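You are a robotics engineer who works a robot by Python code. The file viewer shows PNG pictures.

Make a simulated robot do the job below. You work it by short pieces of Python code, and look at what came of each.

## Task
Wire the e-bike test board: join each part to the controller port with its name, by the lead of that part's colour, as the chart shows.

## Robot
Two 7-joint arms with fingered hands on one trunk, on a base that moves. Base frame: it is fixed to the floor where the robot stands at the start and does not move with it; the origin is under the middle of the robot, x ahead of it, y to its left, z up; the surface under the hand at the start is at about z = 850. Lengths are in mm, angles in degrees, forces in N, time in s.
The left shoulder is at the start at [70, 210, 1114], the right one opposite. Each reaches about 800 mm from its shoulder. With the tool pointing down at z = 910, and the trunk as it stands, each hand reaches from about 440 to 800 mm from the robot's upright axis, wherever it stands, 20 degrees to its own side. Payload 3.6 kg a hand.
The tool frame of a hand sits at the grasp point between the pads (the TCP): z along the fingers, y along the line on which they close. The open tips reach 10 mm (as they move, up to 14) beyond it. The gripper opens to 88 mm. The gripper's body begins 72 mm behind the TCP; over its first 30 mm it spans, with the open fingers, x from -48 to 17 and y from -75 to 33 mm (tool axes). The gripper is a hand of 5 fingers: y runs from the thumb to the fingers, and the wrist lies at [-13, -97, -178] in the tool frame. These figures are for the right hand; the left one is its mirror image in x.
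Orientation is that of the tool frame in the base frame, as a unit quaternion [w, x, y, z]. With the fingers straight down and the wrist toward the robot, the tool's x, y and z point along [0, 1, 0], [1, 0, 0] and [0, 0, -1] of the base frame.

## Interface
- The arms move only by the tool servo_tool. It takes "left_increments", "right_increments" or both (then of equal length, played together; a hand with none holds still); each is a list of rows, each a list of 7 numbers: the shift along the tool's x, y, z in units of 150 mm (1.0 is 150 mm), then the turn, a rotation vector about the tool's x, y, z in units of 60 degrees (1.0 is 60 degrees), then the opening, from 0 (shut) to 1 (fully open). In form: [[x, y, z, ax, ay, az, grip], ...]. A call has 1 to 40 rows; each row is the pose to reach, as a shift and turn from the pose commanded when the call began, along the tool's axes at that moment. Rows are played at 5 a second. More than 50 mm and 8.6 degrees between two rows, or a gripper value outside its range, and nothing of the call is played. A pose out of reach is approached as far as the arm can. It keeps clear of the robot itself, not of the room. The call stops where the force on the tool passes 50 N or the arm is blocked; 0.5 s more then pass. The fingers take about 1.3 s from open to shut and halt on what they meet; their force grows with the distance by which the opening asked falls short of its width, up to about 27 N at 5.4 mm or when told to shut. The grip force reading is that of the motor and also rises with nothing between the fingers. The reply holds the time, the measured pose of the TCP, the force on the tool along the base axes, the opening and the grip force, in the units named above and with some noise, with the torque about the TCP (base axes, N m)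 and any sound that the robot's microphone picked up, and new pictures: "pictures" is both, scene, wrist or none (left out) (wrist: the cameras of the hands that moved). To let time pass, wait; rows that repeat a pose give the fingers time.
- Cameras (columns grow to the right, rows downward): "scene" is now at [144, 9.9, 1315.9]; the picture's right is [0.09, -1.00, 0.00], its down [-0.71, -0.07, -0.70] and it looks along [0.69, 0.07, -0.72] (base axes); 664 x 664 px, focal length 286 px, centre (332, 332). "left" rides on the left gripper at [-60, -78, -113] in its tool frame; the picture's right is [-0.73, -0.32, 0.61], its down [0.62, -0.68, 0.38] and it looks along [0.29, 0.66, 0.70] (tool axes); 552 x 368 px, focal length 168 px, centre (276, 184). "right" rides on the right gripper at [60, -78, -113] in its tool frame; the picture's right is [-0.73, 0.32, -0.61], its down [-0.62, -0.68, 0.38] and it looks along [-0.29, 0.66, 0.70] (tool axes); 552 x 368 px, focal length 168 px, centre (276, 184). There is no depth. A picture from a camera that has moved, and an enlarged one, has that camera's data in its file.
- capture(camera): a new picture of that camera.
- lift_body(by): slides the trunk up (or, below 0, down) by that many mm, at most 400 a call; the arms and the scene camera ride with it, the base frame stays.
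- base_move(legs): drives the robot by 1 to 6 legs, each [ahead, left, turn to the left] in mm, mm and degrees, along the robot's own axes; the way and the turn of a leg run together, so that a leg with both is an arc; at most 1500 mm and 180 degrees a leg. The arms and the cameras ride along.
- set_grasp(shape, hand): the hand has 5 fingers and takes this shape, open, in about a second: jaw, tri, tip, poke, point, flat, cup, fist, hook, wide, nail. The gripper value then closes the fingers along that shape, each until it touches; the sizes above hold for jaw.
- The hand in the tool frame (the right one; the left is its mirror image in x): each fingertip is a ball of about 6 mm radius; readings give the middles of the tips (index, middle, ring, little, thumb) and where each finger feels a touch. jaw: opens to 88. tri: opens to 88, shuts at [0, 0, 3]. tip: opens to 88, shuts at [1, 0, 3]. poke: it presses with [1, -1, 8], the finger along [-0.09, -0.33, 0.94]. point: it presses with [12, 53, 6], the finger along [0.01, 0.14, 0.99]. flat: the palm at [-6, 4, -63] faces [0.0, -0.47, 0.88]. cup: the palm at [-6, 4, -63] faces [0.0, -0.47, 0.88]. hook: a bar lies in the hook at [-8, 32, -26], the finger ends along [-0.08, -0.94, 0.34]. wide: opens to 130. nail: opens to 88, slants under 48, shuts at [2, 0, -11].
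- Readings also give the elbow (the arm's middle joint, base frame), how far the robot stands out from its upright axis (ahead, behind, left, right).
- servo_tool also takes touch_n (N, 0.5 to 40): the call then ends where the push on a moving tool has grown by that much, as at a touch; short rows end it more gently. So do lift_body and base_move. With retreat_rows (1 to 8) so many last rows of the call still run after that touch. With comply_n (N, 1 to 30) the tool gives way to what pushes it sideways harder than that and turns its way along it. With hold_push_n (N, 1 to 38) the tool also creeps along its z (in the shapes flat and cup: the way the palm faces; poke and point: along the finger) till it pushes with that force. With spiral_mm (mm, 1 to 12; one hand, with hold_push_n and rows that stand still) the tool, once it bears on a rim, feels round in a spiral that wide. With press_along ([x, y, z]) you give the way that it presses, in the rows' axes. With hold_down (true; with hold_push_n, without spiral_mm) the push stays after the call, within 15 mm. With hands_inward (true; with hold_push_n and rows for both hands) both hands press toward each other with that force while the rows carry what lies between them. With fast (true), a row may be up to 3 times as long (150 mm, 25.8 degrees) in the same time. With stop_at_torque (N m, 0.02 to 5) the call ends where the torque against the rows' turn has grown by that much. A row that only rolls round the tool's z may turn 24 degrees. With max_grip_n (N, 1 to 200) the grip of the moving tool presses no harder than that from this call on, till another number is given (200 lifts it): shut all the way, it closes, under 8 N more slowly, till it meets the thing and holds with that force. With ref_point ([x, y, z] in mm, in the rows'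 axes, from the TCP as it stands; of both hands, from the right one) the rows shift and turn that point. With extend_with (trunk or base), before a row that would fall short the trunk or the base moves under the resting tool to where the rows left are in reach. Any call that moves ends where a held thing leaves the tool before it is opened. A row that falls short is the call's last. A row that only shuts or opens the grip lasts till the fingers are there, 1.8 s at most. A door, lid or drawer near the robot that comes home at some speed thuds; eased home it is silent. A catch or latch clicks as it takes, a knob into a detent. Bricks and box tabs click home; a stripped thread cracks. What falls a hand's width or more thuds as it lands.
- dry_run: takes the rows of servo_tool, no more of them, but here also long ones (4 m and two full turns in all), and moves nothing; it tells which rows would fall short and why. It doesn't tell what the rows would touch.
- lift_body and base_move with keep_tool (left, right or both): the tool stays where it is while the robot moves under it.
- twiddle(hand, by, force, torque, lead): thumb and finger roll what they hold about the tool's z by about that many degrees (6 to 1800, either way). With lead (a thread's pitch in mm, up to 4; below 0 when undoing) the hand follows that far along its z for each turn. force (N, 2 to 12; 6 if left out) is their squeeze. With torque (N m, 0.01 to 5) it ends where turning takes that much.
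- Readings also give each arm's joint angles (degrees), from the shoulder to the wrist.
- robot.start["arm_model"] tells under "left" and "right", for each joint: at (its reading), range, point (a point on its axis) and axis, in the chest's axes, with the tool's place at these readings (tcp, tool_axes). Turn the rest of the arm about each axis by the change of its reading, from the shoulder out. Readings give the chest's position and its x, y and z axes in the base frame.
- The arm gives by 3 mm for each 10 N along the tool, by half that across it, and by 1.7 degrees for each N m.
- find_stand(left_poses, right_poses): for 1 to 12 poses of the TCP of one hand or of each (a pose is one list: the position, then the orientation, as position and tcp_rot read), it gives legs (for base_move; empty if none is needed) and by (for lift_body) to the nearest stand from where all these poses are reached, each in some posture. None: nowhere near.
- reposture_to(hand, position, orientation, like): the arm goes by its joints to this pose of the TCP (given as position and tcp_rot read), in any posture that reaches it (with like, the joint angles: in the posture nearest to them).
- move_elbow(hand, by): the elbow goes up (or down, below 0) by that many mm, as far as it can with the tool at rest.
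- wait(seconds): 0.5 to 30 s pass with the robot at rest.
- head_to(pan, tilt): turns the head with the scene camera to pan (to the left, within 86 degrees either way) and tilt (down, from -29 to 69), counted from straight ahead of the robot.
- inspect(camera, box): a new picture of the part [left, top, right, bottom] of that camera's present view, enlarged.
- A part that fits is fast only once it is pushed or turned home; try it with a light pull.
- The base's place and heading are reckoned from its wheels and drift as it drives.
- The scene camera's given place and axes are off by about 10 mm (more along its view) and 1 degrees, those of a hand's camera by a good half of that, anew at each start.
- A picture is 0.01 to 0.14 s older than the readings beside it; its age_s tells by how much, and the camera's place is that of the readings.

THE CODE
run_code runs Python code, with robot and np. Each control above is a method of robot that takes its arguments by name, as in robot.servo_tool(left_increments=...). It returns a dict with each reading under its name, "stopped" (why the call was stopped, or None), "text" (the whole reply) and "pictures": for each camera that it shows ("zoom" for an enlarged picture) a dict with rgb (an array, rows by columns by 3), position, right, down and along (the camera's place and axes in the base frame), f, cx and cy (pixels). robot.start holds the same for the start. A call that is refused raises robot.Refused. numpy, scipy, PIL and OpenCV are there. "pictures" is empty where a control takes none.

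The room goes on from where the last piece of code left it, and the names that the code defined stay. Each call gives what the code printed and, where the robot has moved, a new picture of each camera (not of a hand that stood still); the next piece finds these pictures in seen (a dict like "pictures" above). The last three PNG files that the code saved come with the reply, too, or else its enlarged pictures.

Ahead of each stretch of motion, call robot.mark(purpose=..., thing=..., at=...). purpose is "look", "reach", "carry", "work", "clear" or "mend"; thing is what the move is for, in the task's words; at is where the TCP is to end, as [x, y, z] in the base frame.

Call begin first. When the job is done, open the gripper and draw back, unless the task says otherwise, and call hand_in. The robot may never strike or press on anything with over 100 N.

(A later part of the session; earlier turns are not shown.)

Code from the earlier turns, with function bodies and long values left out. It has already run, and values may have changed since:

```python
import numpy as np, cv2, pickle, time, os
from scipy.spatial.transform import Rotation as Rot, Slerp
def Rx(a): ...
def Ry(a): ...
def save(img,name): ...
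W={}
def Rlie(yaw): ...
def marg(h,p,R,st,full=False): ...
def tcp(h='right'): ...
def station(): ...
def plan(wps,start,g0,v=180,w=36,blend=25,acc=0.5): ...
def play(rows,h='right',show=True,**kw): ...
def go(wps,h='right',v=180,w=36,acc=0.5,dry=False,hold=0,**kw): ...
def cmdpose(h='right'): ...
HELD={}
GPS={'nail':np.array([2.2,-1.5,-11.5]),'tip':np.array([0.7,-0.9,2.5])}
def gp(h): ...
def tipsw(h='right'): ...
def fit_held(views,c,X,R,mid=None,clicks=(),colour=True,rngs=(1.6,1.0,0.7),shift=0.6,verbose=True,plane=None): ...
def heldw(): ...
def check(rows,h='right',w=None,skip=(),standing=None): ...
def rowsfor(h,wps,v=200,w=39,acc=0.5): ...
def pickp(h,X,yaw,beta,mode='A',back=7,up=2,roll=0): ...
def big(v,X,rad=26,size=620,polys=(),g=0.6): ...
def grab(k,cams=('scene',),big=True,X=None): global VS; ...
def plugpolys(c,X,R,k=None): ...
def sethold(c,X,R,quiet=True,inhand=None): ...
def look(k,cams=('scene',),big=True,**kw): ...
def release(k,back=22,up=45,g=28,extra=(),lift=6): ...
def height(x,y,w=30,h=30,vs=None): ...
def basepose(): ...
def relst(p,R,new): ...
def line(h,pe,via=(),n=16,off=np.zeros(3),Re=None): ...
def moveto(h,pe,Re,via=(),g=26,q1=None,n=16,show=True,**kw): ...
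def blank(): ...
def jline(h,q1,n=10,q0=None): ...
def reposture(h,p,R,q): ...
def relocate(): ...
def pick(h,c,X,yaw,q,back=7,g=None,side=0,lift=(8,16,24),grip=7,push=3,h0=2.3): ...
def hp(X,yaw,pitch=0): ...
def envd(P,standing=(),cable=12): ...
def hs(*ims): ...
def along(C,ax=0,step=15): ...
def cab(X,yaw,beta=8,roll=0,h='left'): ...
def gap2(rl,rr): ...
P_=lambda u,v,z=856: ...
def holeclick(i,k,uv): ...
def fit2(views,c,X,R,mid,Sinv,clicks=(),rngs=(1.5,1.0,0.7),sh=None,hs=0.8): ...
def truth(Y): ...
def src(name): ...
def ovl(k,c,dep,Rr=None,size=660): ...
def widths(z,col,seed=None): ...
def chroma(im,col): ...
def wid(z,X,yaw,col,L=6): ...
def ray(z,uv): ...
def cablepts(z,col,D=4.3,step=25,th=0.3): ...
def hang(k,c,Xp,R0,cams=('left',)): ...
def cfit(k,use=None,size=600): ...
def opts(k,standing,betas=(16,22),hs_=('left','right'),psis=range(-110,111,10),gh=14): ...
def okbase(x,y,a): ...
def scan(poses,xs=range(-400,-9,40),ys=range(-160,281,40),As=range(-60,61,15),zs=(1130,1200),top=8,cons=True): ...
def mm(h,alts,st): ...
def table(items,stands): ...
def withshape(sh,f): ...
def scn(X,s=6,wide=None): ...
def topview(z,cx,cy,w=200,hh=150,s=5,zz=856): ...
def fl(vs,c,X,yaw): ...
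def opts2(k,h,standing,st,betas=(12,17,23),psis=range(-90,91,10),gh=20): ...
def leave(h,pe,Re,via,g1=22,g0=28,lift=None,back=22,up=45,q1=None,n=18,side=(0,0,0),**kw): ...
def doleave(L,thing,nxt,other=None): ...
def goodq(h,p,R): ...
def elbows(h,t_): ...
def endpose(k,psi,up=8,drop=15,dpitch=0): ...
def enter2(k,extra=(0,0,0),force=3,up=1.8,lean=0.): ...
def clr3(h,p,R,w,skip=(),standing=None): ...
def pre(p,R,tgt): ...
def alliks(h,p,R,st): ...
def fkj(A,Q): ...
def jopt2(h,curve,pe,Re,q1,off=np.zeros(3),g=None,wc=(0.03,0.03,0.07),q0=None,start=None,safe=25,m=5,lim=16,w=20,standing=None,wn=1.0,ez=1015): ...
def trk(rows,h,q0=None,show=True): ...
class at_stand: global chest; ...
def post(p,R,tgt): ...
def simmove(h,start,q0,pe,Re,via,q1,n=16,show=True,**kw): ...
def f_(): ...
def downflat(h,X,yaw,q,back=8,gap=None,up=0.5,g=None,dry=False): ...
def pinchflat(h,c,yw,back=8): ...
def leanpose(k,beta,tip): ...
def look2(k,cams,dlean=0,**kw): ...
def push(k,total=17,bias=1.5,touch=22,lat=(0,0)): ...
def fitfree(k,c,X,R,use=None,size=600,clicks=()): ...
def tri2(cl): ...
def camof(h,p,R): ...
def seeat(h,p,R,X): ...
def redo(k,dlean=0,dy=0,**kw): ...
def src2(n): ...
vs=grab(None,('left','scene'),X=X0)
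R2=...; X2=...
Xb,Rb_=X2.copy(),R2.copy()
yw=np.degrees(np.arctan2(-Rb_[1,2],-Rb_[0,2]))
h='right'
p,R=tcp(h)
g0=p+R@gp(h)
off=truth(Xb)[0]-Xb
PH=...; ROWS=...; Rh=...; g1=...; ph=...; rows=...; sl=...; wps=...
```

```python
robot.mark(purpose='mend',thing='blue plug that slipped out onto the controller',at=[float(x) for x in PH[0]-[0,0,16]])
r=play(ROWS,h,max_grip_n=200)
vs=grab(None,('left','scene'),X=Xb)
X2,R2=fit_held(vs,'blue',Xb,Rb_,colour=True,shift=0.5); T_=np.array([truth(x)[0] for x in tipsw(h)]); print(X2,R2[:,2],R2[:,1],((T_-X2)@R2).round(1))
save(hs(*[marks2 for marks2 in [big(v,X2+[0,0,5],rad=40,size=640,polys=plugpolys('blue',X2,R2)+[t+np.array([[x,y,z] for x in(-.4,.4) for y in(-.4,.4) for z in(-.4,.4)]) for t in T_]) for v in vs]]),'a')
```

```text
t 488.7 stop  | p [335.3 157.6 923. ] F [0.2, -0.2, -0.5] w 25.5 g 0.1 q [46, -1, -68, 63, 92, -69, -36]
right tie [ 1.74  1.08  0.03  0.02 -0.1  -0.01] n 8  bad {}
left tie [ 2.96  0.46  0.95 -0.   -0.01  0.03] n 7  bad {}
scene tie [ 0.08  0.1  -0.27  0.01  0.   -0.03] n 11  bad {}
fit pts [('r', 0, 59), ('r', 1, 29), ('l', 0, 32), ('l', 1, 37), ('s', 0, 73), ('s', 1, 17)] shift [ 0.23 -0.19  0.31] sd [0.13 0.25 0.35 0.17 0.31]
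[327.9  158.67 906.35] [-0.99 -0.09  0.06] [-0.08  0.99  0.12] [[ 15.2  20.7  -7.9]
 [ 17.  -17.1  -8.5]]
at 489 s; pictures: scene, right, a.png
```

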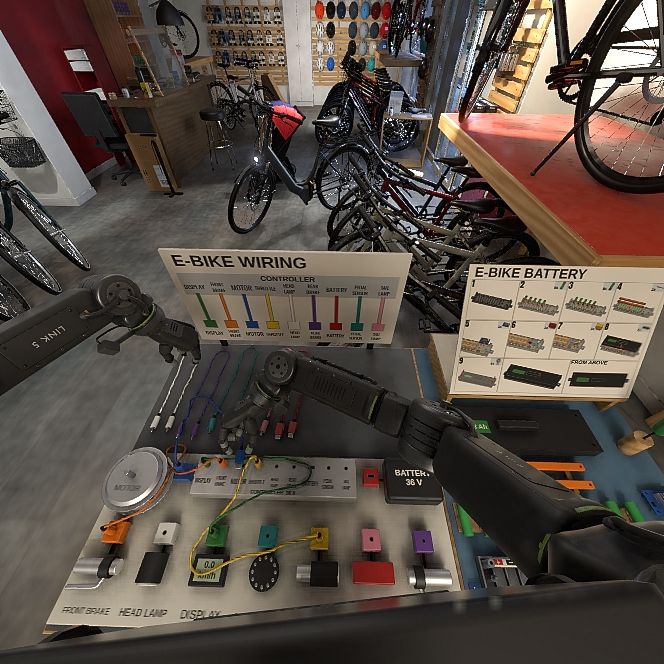

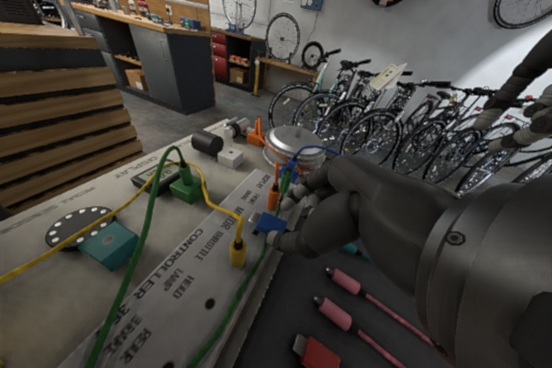

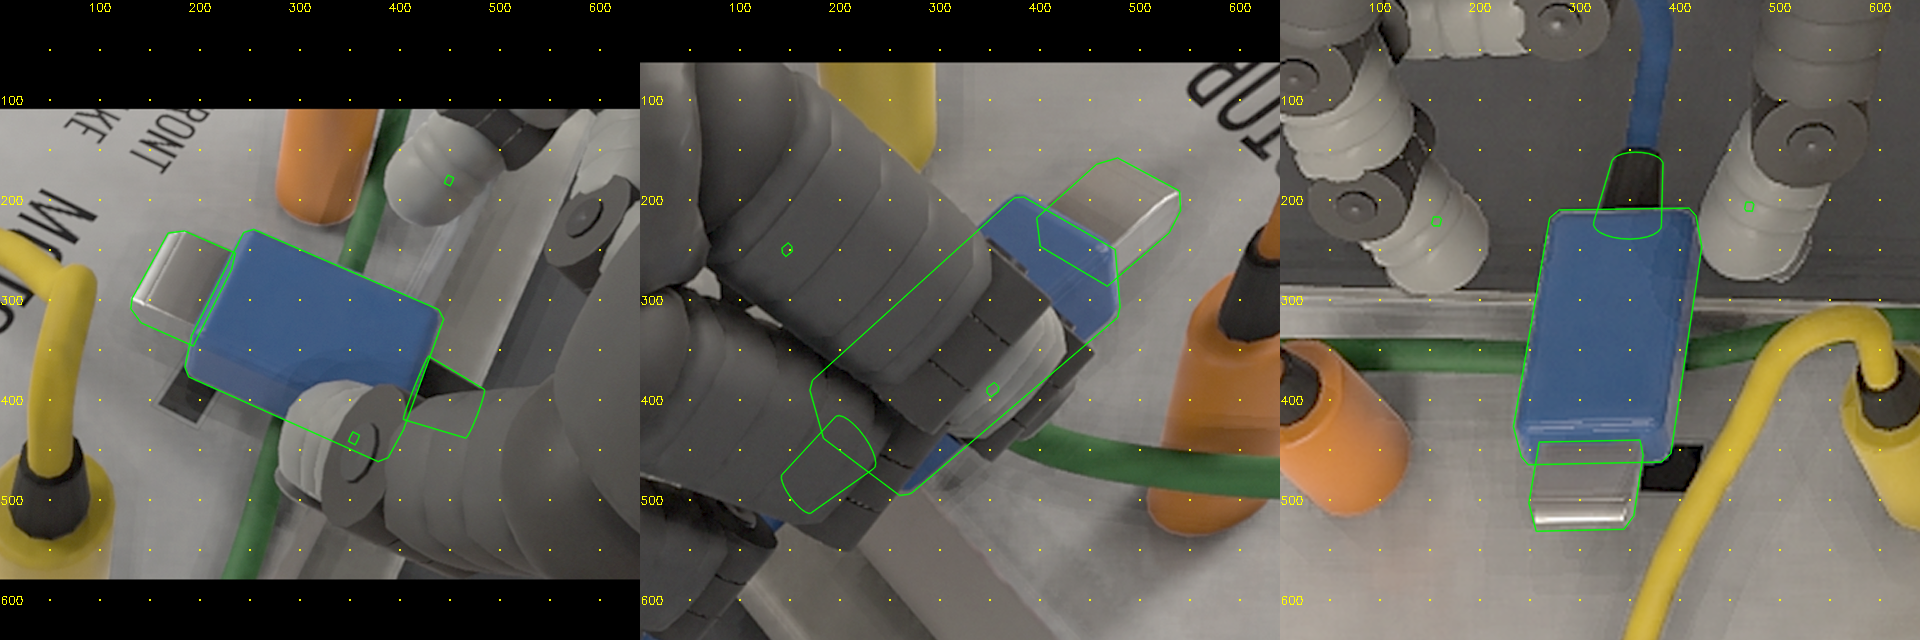

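```python
Xb,Rb_=X2.copy(),R2.copy(); q=(T_-X2)@R2; m=q.mean(0); p,R=tcp(h)
d=Rb_@(np.array([0.8,0,-8.8])-m); lat=Rb_@np.array([0,-m[1],-8.8-m[2]]); dn=d-lat
rows=[(p+lat+dn*u,R,25/88) for u in (0.2,0.5,0.8,1,1)]
r=play(rows,h,touch_n=2.0,max_grip_n=6)
vs=grab(None,('scene',),X=Xb)
X2,R2=fit_held(vs,'blue',Xb,Rb_,colour=True,shift=0.5); T_=np.array([truth(x)[0] for x in tipsw(h)]); print(X2,R2[:,2],R2[:,1],((T_-X2)@R2).round(1))
save(hs(*[big(v,X2+[0,0,5],rad=36,size=640,polys=plugpolys('blue',X2,R2)+[t+np.array([[x,y,z] for x in(-.4,.4) for y in(-.4,.4) for z in(-.4,.4)]) for t in T_]) for v in vs]),'a')
```

```text
t 490.0 stop  | p [334.7 158.1 908.2] F [0.0, -0.2, 1.0] w 25.9 g 0.1 q [48, -1, -73, 60, 97, -65, -39]
   > right_touch: [-, -, -, -, [-1.9, -20.3, 9.8]]
right tie [ 2.24  1.25  0.43  0.01 -0.06 -0.06] n 6  bad {}
scene tie [ 0.07  0.1  -0.33  0.02  0.01 -0.04] n 11  bad {}
fit pts [('r', 0, 52), ('r', 1, 31), ('s', 0, 81), ('s', 1, 26)] shift [ 0.64 -0.24 -0.  ] sd [0.16 0.32 0.42 0.23 0.52]
[327.77 159.16 905.43] [-0.98 -0.12  0.13] [-0.1   0.98  0.15] [[  0.7  18.   -9.3]
 [  3.3 -19.7  -8.8]]
at 490 s; pictures: scene, right, a.png
```

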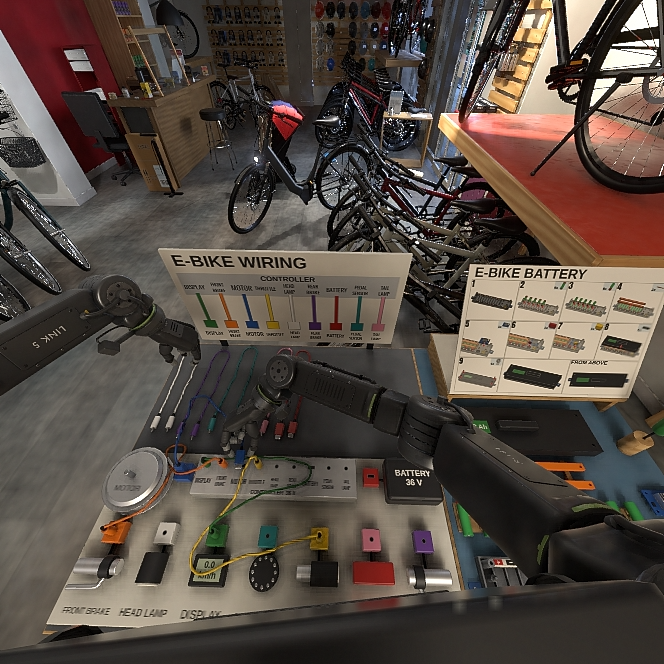

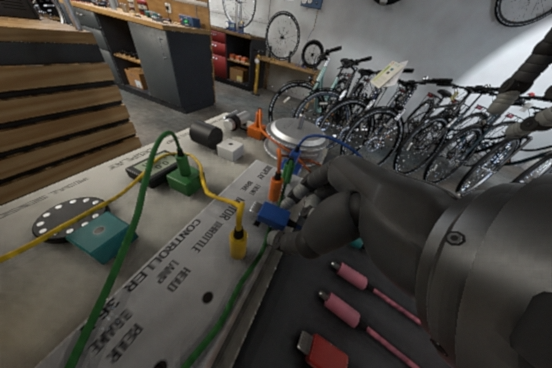

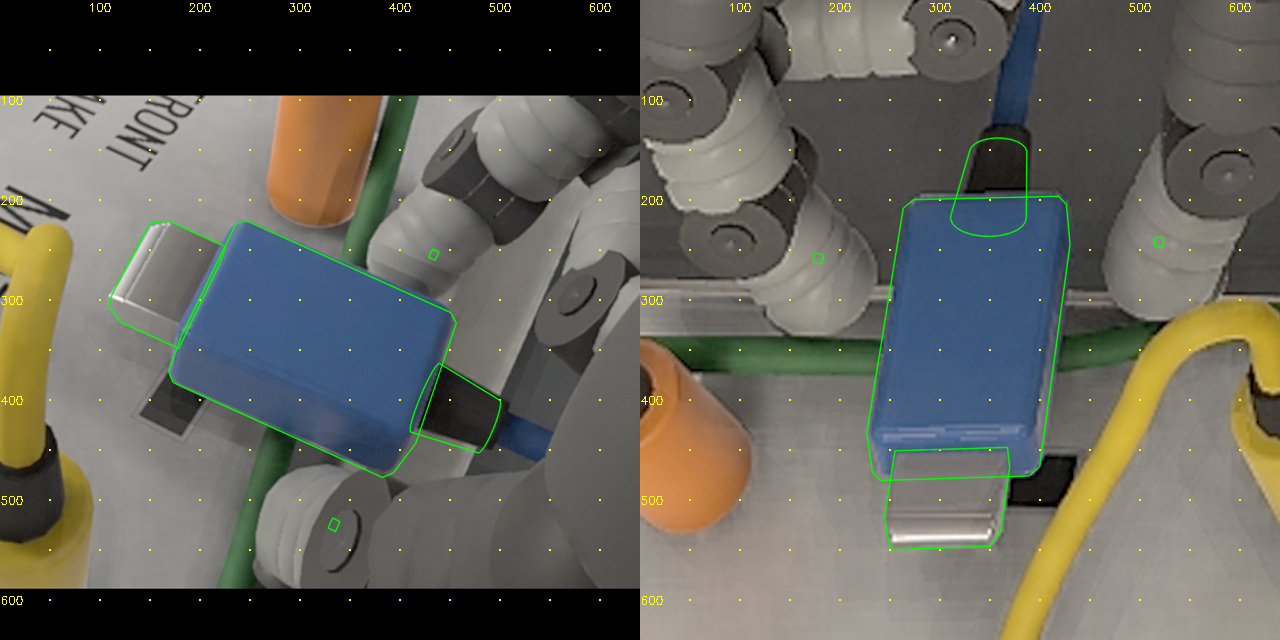

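```python
p,R=cmdpose(h); r=play([(p,R,0)]*2,h,max_grip_n=7); print(r['right_fingertips'])
HELD['h']=h; HELD['h0']=1.5; mid=tipsw(h).mean(0); sethold('blue',mid-Rb_@np.array([1.5,0,-9]),Rb_)
r=play([(p+[0.15*d,-0.1*d,d],R,0) for d in (6,14,22)],h,max_grip_n=12); print(r['right_fingertips'])
look(None,('scene',))
```

```text
t 491.5 stop  | p [334.5 158.3 908. ] F [0.3, 0.2, -0.6] w 16.1 g 7.2 q [48, -1, -73, 60, 97, -65, -39]
   > right_touch: [[0.2, 10.4, 2.5], -, -, -, [-0.5, -8.2, 2.7]]
[[-0.4, 12.7, 3.6], [-7.8, -2.6, -45.2], [-20.9, -6.4, -49.7], [-29.7, -7.4, -54.8], [0.0, -13.3, 2.2]]
t 492.8 stop  | p [339.2 154.7 930.9] F [0.3, -0.5, 0.9] w 15.8 g 12.4 q [49, 0, -72, 64, 97, -67, -36]
   > right_touch: [[0.9, 10.0, 3.2], -, -, -, [-0.4, -7.7, 2.1]]
[[0.6, 12.8, 3.4], [-7.0, -2.0, -49.6], [-20.8, -4.2, -54.0], [-30.8, -5.5, -59.6], [-1.7, -11.8, 2.1]]
right tie [ 0.24  0.47 -0.4   0.   -0.05 -0.04] n 7  bad {}
scene tie [ 0.07  0.08 -0.28  0.01  0.   -0.03] n 11  bad {}
pts [('r', 0, 44), ('r', 1, 22), ('s', 0, 25)] shift [ 0.05 -0.36  0.34] sd tip [0.26 0.47 0.95] sd ang [0.91 2.23]
held: pitch 26.3 skew -2.3 pinch (h,side,fwd) [ 0.88 -0.43 -9.52]
at 493 s; pictures: scene, right, a.png
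```

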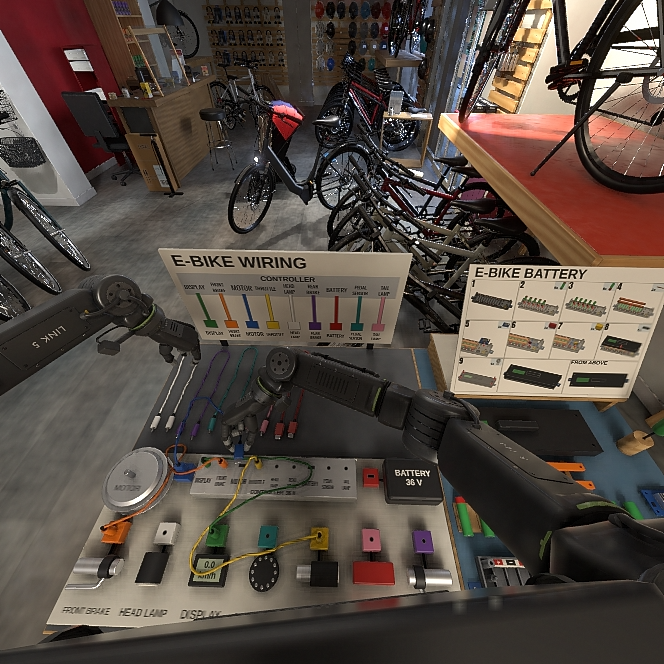

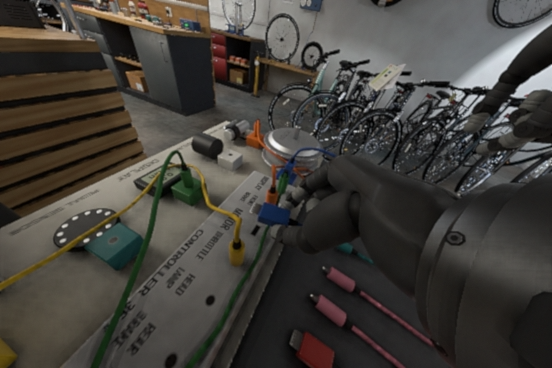

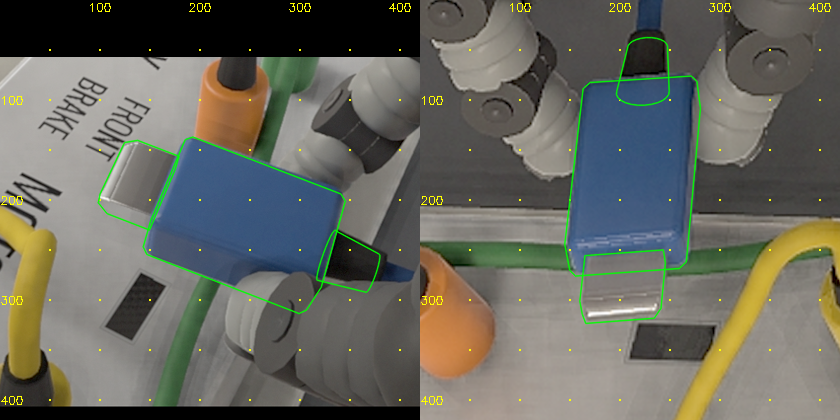

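```python
k='c_blue'; X,Rp=heldw(); p,R=cmdpose(h)
pe,Re=leanpose(k,30,(0,0,9)); pe=pe-(truth(pe)[0]-pe)*0
sl=Slerp([0,1],Rot.from_matrix([R,Re])); Xe=pe+Re@HELD['X']; print(X,Xe,(Re@HELD['R'])[:,2])
wps=[]
for u,XX in ((0.15,X+[0,0,8]),(0.4,[327,155.5,942]),(0.7,[321,155,944]),(0.95,Xe+[1,0,8]),(1,Xe)):
    Ru=sl(u).as_matrix(); wps.append((np.array(XX)-Ru@HELD['X'],Ru,0))
rows=rowsfor(h,wps,v=80,w=36,acc=0.4); trk(rows,h); check(rows,h,w=18); gap2([tcp('left')+(0.25,)],rows); blank()
```

```text
[331.   156.05 928.8 ] [316.96 152.81 927.98] [-0.06  0.03 -1.  ]
rows 15 err 0.0 margins [16, 20, 25, 29, 31, 31, 28, 25, 21, 17, 13, 10, 7, 6, 7] end [39, 4, -105, 104, -32, -74, 18] min elbow z 1060 max step 12
rows 15 clear [(2.3, 'c_yellow', 16, 14), (16.3, 'c_orange', 3, 0)] | dry: every row is in reach 
hands gap 110
at 493 s; pictures: scene, a.png
```

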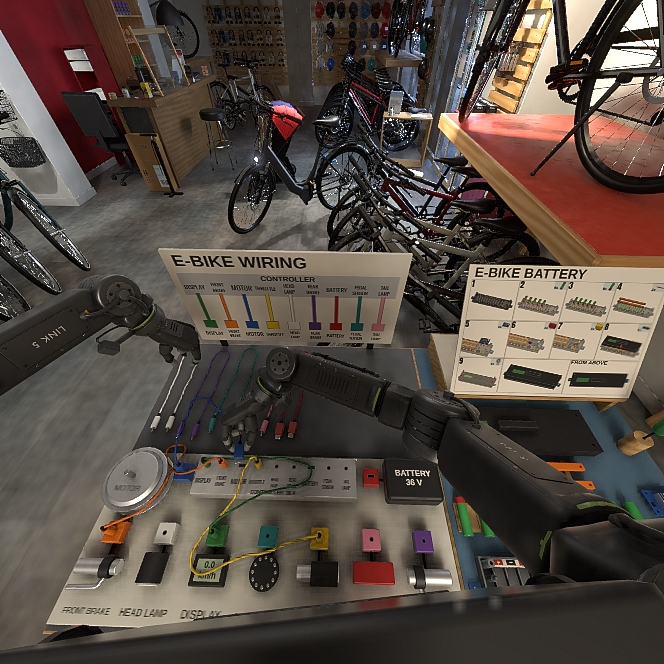

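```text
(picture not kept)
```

```python
robot.mark(purpose='carry',thing='blue plug to the MOTOR port of the controller',at=[float(x) for x in pe])
r=play(rows,h,max_grip_n=16); print(r['right_fingertips'])
look2(k,('left','scene'),dlean=5,size=620)
```

```text
t 496.4 stop  | p [313.6 152.2 934.8] F [-0.1, 0.2, -0.6] w 14.2 g 15.7 q [34, 5, -100, 104, -35, -71, 13]
   > right_touch: [[2.6, 9.8, 2.9], -, -, -, [-1.2, -6.5, 2.5]]
[[3.3, 13.4, 3.0], [-7.0, -2.0, -49.6], [-21.4, -4.6, -55.2], [-30.8, -5.5, -59.6], [-1.4, -11.1, 2.4]]
right tie [ 0.04  1.55  0.05 -0.14 -0.1   0.01] n 11  bad {}
left tie [ 3.1   0.56  0.86 -0.02 -0.    0.02] n 10 hole bad {}
scene tie [ 0.05  0.09 -0.23  0.01 -0.   -0.02] n 7  bad {}
pts [('r', 0, 15), ('r', 1, 16), ('l', 0, 8), ('s', 0, 4)] shift [-1.18 -0.62  0.09] sd tip [1.91 1.09 0.45] sd ang [1.6  3.17]
held: pitch 20.3 skew -6.3 pinch (h,side,fwd) [ 0.96  0.01 -8.75]
TIP-HOLE [-6.13 -0.37  6.29] lean xy deg [-9.78 -2.48] wide [-0.01  1.   -0.04]
at 497 s; pictures: scene, right, a.png
```

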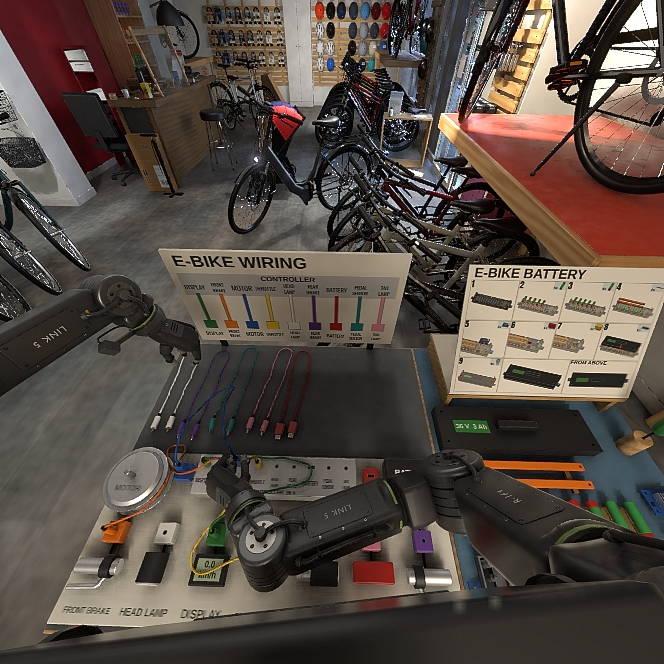

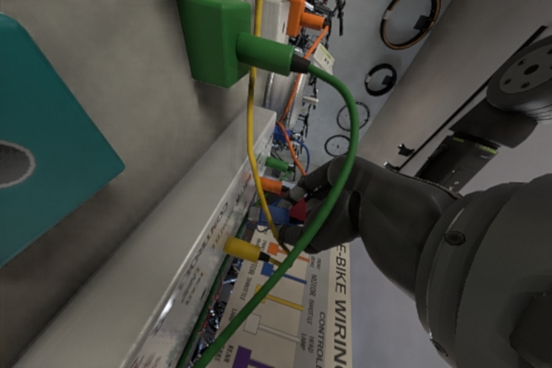

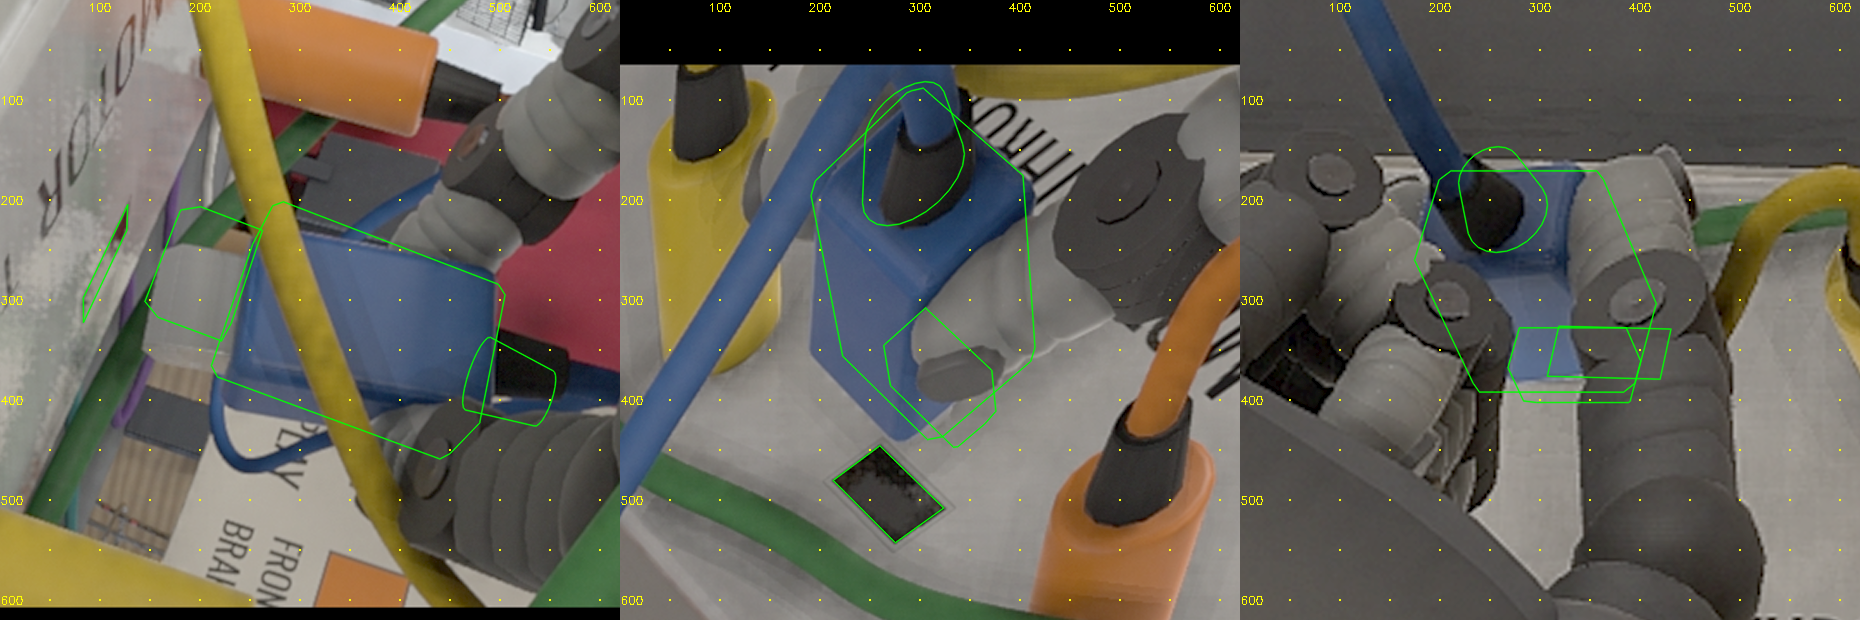

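```python
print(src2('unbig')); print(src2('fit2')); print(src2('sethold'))
for dl,dy in ((0,0),(-2,-4),(-2,-7),(2,-6)):
    print(dl,dy); redo(k,dlean=dl,dy=dy,size=620,rngs=(2.0,1.4,1.0,0.6))
```

```text
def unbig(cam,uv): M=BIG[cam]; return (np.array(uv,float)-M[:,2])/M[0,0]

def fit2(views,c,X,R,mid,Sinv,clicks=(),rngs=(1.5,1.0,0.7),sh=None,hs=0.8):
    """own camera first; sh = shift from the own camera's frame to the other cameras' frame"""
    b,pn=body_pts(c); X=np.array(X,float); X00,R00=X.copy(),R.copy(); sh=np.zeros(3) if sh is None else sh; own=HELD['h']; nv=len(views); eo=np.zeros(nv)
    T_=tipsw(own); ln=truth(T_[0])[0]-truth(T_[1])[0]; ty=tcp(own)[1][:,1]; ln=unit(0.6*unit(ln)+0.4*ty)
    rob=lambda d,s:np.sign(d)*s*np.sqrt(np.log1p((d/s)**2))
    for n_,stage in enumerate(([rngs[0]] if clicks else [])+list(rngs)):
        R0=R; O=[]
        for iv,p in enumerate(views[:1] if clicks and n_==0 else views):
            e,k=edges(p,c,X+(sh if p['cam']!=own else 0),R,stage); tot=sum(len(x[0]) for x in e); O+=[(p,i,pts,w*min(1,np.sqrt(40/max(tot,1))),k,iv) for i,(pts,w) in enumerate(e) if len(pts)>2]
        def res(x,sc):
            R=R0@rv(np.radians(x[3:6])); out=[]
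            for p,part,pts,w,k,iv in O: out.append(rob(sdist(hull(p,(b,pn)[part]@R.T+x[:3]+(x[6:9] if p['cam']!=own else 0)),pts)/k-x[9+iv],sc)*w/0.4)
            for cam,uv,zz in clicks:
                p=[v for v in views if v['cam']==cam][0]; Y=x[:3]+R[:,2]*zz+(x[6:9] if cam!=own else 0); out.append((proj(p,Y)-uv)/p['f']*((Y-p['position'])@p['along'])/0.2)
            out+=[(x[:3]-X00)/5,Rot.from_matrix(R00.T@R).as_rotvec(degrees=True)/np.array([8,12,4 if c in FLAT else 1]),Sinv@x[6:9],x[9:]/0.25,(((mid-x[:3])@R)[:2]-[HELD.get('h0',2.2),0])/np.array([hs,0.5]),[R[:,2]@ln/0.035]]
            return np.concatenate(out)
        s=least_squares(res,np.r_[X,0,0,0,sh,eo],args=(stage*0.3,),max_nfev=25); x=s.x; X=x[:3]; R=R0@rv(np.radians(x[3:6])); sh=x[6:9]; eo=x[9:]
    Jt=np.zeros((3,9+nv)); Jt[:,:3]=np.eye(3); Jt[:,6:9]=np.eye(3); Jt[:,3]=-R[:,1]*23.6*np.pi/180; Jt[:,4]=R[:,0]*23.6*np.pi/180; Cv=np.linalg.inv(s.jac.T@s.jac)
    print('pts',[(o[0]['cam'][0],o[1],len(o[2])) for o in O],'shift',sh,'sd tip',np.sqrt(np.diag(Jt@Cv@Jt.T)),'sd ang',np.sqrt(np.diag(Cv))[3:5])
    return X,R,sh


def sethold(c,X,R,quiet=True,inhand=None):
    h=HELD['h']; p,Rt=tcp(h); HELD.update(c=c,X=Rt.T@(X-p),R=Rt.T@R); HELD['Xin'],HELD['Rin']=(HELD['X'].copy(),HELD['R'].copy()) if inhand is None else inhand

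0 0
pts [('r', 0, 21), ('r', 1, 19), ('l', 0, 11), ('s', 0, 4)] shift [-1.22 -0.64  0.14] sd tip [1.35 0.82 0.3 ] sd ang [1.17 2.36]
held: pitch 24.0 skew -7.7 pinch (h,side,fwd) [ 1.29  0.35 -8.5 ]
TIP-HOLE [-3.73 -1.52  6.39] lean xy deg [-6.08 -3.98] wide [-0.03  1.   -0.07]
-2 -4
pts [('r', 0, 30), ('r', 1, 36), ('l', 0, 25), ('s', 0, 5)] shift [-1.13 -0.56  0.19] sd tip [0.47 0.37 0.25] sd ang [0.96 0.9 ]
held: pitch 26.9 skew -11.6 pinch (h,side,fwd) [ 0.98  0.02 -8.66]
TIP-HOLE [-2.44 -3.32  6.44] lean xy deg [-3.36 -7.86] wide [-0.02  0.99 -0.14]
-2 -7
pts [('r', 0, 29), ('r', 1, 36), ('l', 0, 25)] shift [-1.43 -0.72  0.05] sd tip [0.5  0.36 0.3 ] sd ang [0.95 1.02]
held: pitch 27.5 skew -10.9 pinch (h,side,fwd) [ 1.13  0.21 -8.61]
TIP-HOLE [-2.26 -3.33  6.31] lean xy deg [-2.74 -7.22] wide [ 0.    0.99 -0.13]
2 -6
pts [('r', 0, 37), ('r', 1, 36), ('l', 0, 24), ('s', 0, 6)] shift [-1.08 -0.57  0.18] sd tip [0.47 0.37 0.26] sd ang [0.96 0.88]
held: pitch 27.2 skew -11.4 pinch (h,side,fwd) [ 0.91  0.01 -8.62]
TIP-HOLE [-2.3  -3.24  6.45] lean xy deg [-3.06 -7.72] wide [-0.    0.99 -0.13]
at 497 s; pictures: a.png
```

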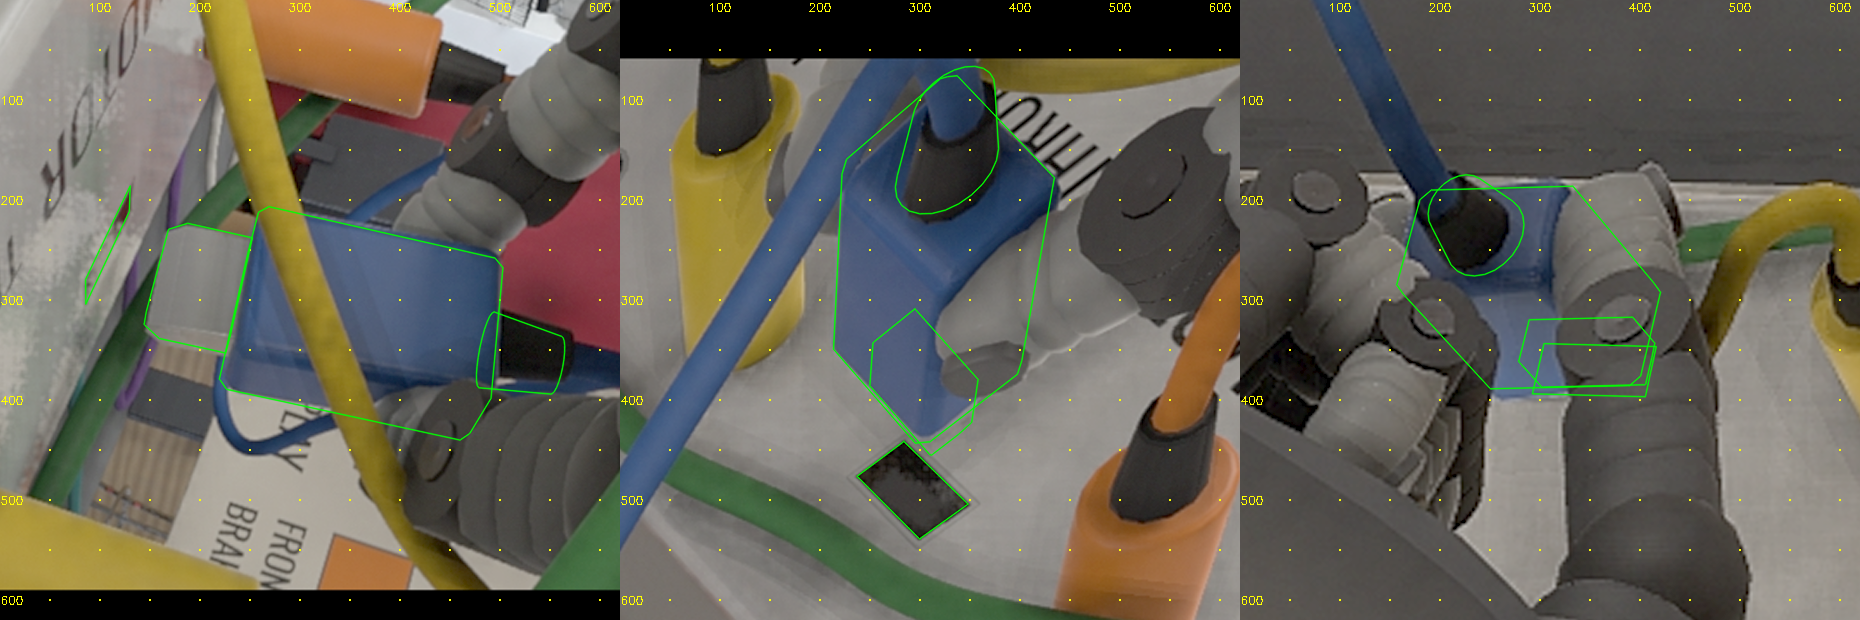

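```python
def flatpose(k,lx,ly,tip):
    Rend=Rx(-ly)@Ry(lx)@Ry(-90)@Rlie(0); R2=Rend@HELD['R'].T; t=HELD['X']+23.2*HELD['R'][:,2]
    return W[k]+np.array(tip,float)-R2@t,R2,Rend
for lx,ly in ((0,0),(3,0),(3,2),(3,4),(6,2)):
    p_,R_,Re_=flatpose(k,lx,ly,(0,0,2)); print(lx,ly,Re_[:,2],'beta %.1f'%np.degrees(np.arcsin(-R_[2,2])),clr3(h,p_,R_,17,skip=(k,)),clr3(h,p_-[0,0,11],R_,17,skip=(k,)))
    trk(plan([(p_,R_,0),(p_-[0,0,11],R_,0)],tcp(h),0,40,20),h)
blank()
```

```text
0 0 [-0.  0. -1.] beta 26.7 [(1.1, 'c_yellow', 16), (7.5, 'c_orange', 4), (15.6, 'b_teal', 69)] [(-0.1, 'c_yellow', 16), (4.6, 'c_orange', 4), (5.0, 'b_teal', 69)]
rows 6 err 0.0 margins [11, 13, 16, 18, 19, 19] end [27, 7, -97, 99, -50, -62, 21] min elbow z 1026 max step 4
3 0 [-0.05  0.   -1.  ] beta 29.7 [(0.4, 'c_yellow', 16), (6.7, 'c_orange', 4), (22.5, 'b_teal', 69)] [(-1.2, 'c_yellow', 16), (3.8, 'c_orange', 4), (11.7, 'b_teal', 69)]
rows 6 err 0.0 margins [11, 13, 16, 18, 19, 20] end [27, 8, -96, 100, -46, -61, 20] min elbow z 1028 max step 3
3 2 [-0.05 -0.03 -1.  ] beta 29.8 [(1.6, 'c_yellow', 16), (5.4, 'c_orange', 4), (23.8, 'ctrl', 13)] [(-0.5, 'c_yellow', 17), (2.5, 'c_orange', 4), (12.8, 'ctrl', 13)]
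rows 6 err 0.0 margins [11, 13, 15, 17, 18, 19] end [28, 7, -96, 100, -44, -62, 18] min elbow z 1028 max step 2
3 4 [-0.05 -0.07 -1.  ] beta 29.9 [(2.9, 'c_yellow', 16), (4.3, 'c_orange', 4), (24.3, 'ctrl', 13)] [(0.1, 'c_yellow', 17), (1.3, 'c_orange', 4), (13.3, 'ctrl', 13)]
rows 5 err 0.0 margins [11, 13, 15, 16, 17] end [29, 6, -97, 100, -41, -64, 16] min elbow z 1030 max step 2
6 2 [-0.1  -0.03 -0.99] beta 32.8 [(1.1, 'c_yellow', 17), (4.8, 'c_orange', 4), (23.7, 'ctrl', 13)] [(-1.9, 'c_yellow', 17), (1.8, 'c_orange', 4), (12.7, 'ctrl', 13)]
rows 6 err 0.0 margins [11, 13, 15, 17, 18, 19] end [28, 7, -95, 101, -40, -62, 17] min elbow z 1030 max step 2
at 497 s; pictures: a.png
```

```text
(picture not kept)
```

```python
p_,R_,Re_=flatpose(k,2,1.5,(0,0,2.6))
r=go([(p_,R_,0)],h,v=40,w=20,acc=0.2,hold=1,max_grip_n=14); print(r['right_fingertips'])
look2(k,('left','scene'),dlean=0,size=620,rngs=(1.6,1.2,0.8,0.6))
```

```text
t 497.7 stop  | p [314.8 152.3 931.4] F [0.2, 0.3, -0.2] w 12.9 g 14.2 q [30, 7, -98, 102, -44, -65, 18]
   > right_touch: [[-0.1, 9.5, 3.2], -, -, -, [-1.6, -7.8, 1.6]]
[[0.7, 13.0, 3.0], [-7.0, -2.0, -49.6], [-21.4, -4.6, -55.2], [-30.8, -5.5, -59.6], [-3.3, -11.6, 1.7]]
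right tie [ 0.02  1.    0.37 -0.07 -0.07 -0.05] n 9  bad {}
left tie [ 2.97  0.55  0.97 -0.01 -0.01  0.02] n 9  bad {}
scene tie [ 0.04  0.09 -0.2   0.01  0.01 -0.03] n 7  bad {}
pts [('r', 0, 33), ('r', 1, 26), ('l', 0, 31), ('l', 1, 11), ('s', 0, 8)] shift [-0.01 -0.33  0.21] sd tip [0.25 0.3  0.29] sd ang [0.72 0.69]
held: pitch 24.5 skew -9.5 pinch (h,side,fwd) [  0.87  -0.27 -11.05]
TIP-HOLE [0.83 1.39 1.33] lean xy deg [-4.38  0.44] wide [-0.03  1.    0.01]
at 498 s; pictures: scene, right, a.png
```

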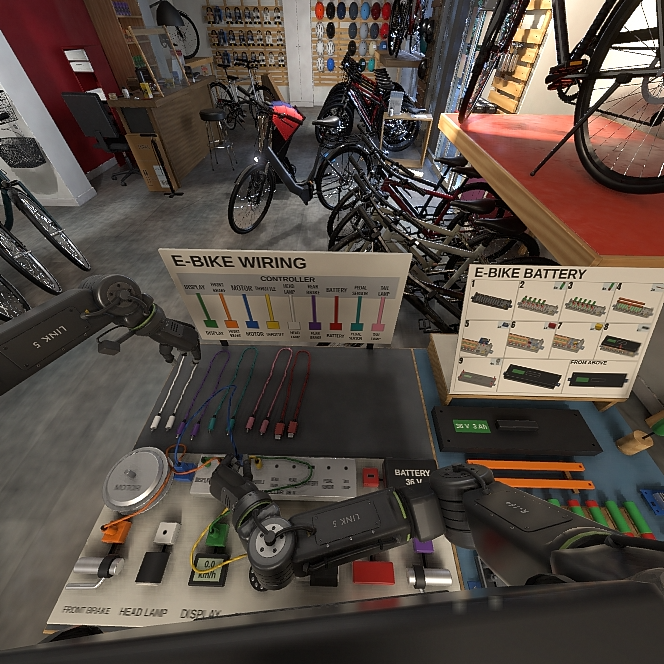

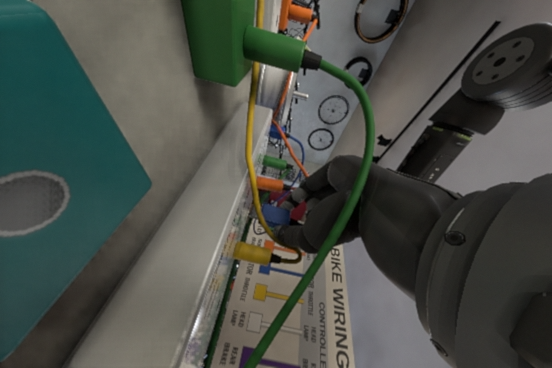

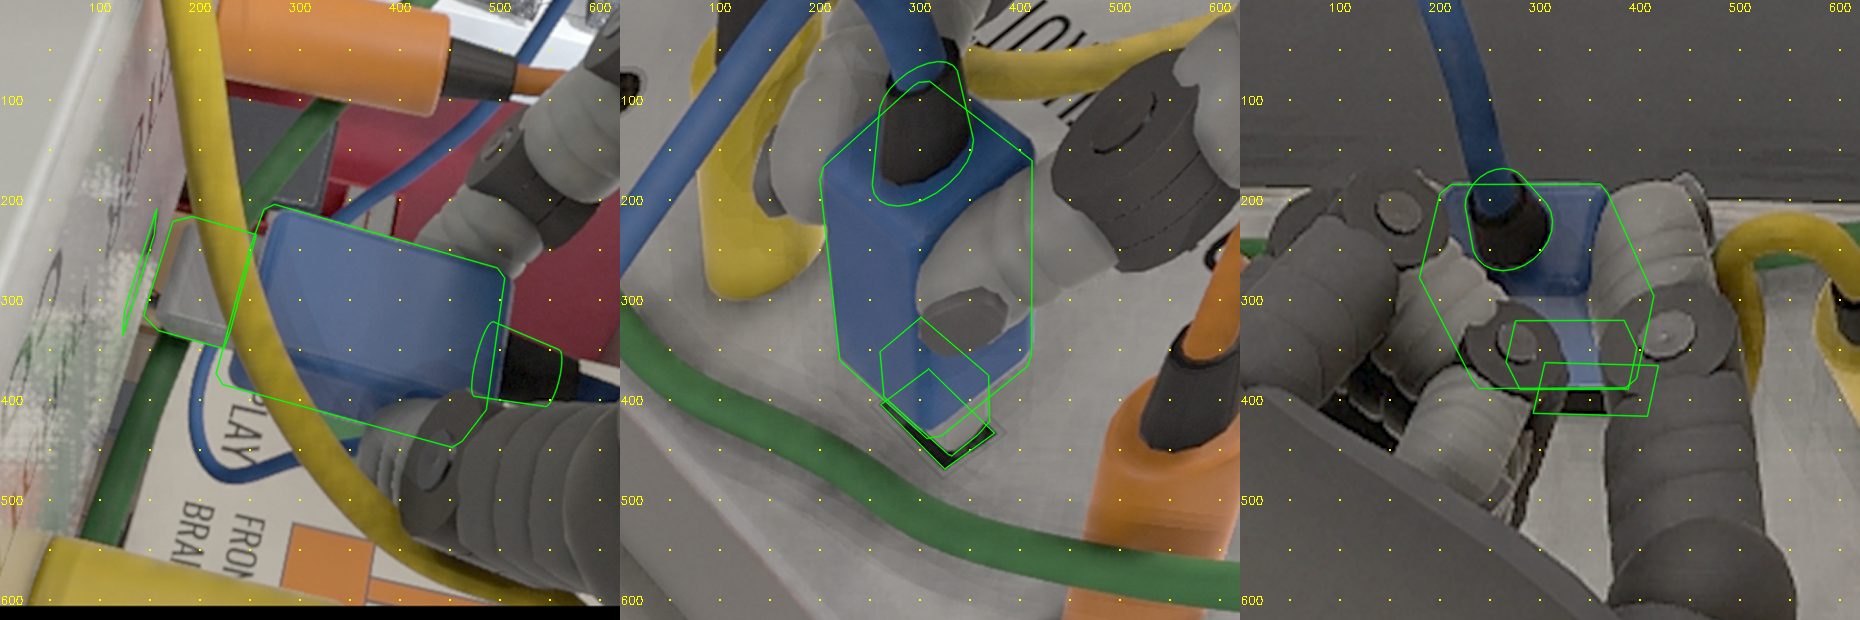

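```python
HELD['Xin']=HELD['Xin']-2.3*HELD['Rin'][:,2]
redo(k,dlean=0,dy=0,size=620,rngs=(1.2,0.8,0.6))
```

```text
pts [('r', 0, 40), ('r', 1, 29), ('l', 0, 34), ('l', 1, 13), ('s', 0, 9)] shift [-0.52 -0.4   0.08] sd tip [0.22 0.31 0.25] sd ang [0.76 0.48]
held: pitch 26.2 skew -7.8 pinch (h,side,fwd) [ 0.95 -0.06 -9.67]
TIP-HOLE [1.51 2.1  2.56] lean xy deg [-2.66  2.16] wide [-0.04  1.    0.04]
at 498 s; pictures: a.png
```

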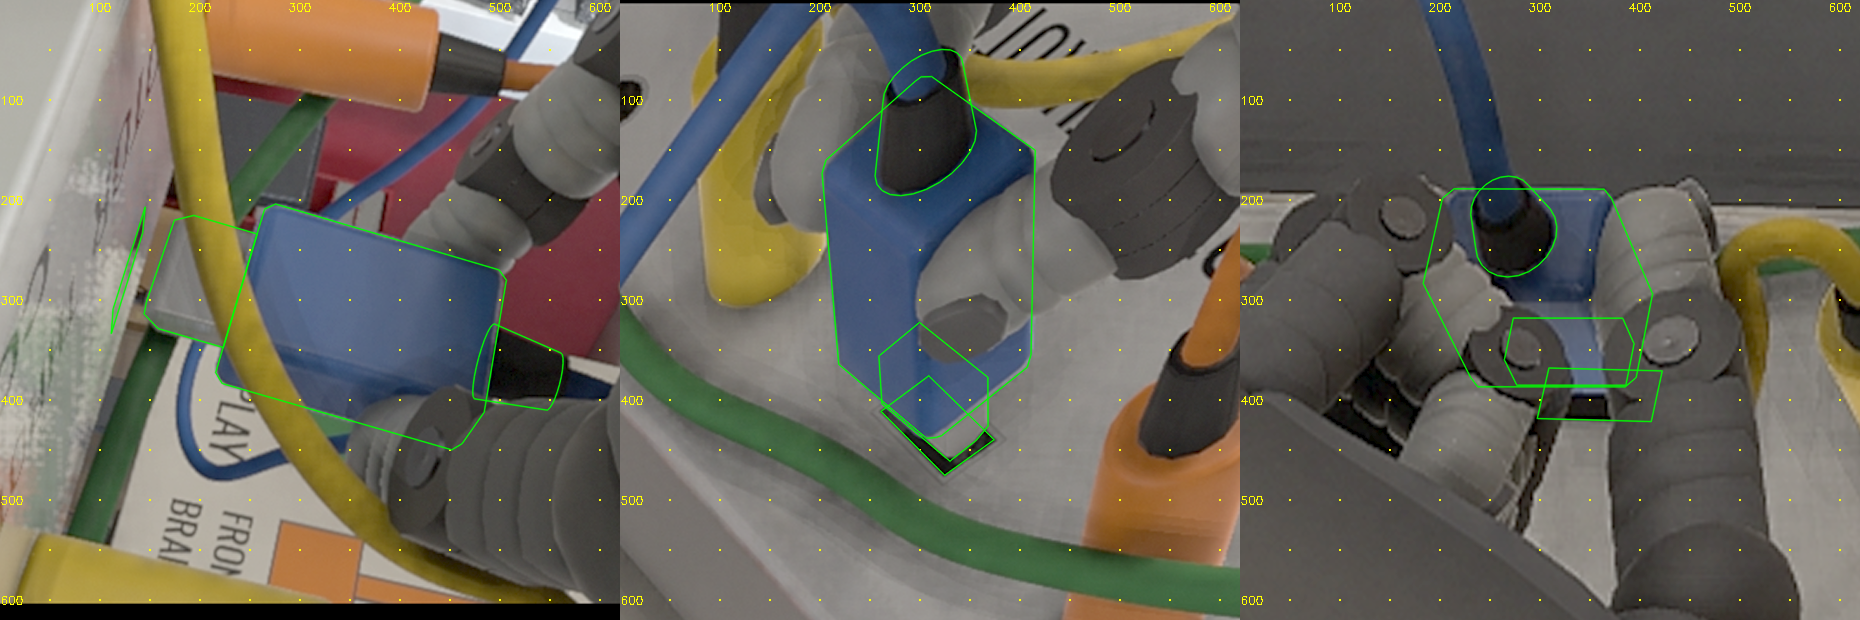

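```python
p_,R_,Re_=flatpose(k,2.4,-1.2,(0,0,1.8)); p0=tcp(h)[0]
robot.mark(purpose='work',thing='blue plug into the MOTOR port of the controller',at=[float(x) for x in p_-[0,0,12]])
rows=[(p_,R_,0)]*2+[(p_-[0,0,d],R_,0) for d in (2,4,6,8)]
r=play(rows,h,touch_n=3,max_grip_n=12); print('depth by the arm %.1f'%(p_[2]-tcp(h)[0][2]-1.8), r['right_fingertips'])
look2(k,('left','scene'),dlean=0,size=620,rngs=(1.6,1.2,0.8,0.6))
```

```text
t 499.5 stop stopped in row 6 (right hand): the force on the tool changed by as much as  | p [312.6 150.9 926.3] F [-0.4, 0.1, 1.2] w 11.5 g 11.9 q [28, 6, -98, 101, -44, -67, 18]
   > right_touch: [[2.1, 11.1, 3.1], -, -, -, [-3.5, -7.3, 1.3]]
depth by the arm 2.2 [[0.8, 14.1, 3.6], [-7.0, -2.0, -49.6], [-21.4, -4.6, -55.2], [-30.8, -5.5, -59.6], [-2.3, -9.6, 1.7]]
right tie [ 0.35  0.94 -1.84 -0.   -0.04 -0.04] n 12  bad {}
left tie [ 3.08  0.6   0.88 -0.01 -0.    0.02] n 9  bad {}
scene tie [ 0.07  0.1  -0.31  0.02  0.01 -0.03] n 8  bad {}
pts [('r', 0, 25), ('r', 1, 19), ('l', 0, 27), ('l', 1, 12), ('s', 0, 6)] shift [-0.95  0.09 -0.18] sd tip [0.3  0.35 0.26] sd ang [0.85 0.6 ]
held: pitch 28.4 skew -8.6 pinch (h,side,fwd) [ 1.21  0.16 -8.15]
TIP-HOLE [ 1.15  1.12 -0.93] lean xy deg [-0.68  0.49] wide [0.03 1.   0.01]
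at 500 s; pictures: scene, right, a.png
```

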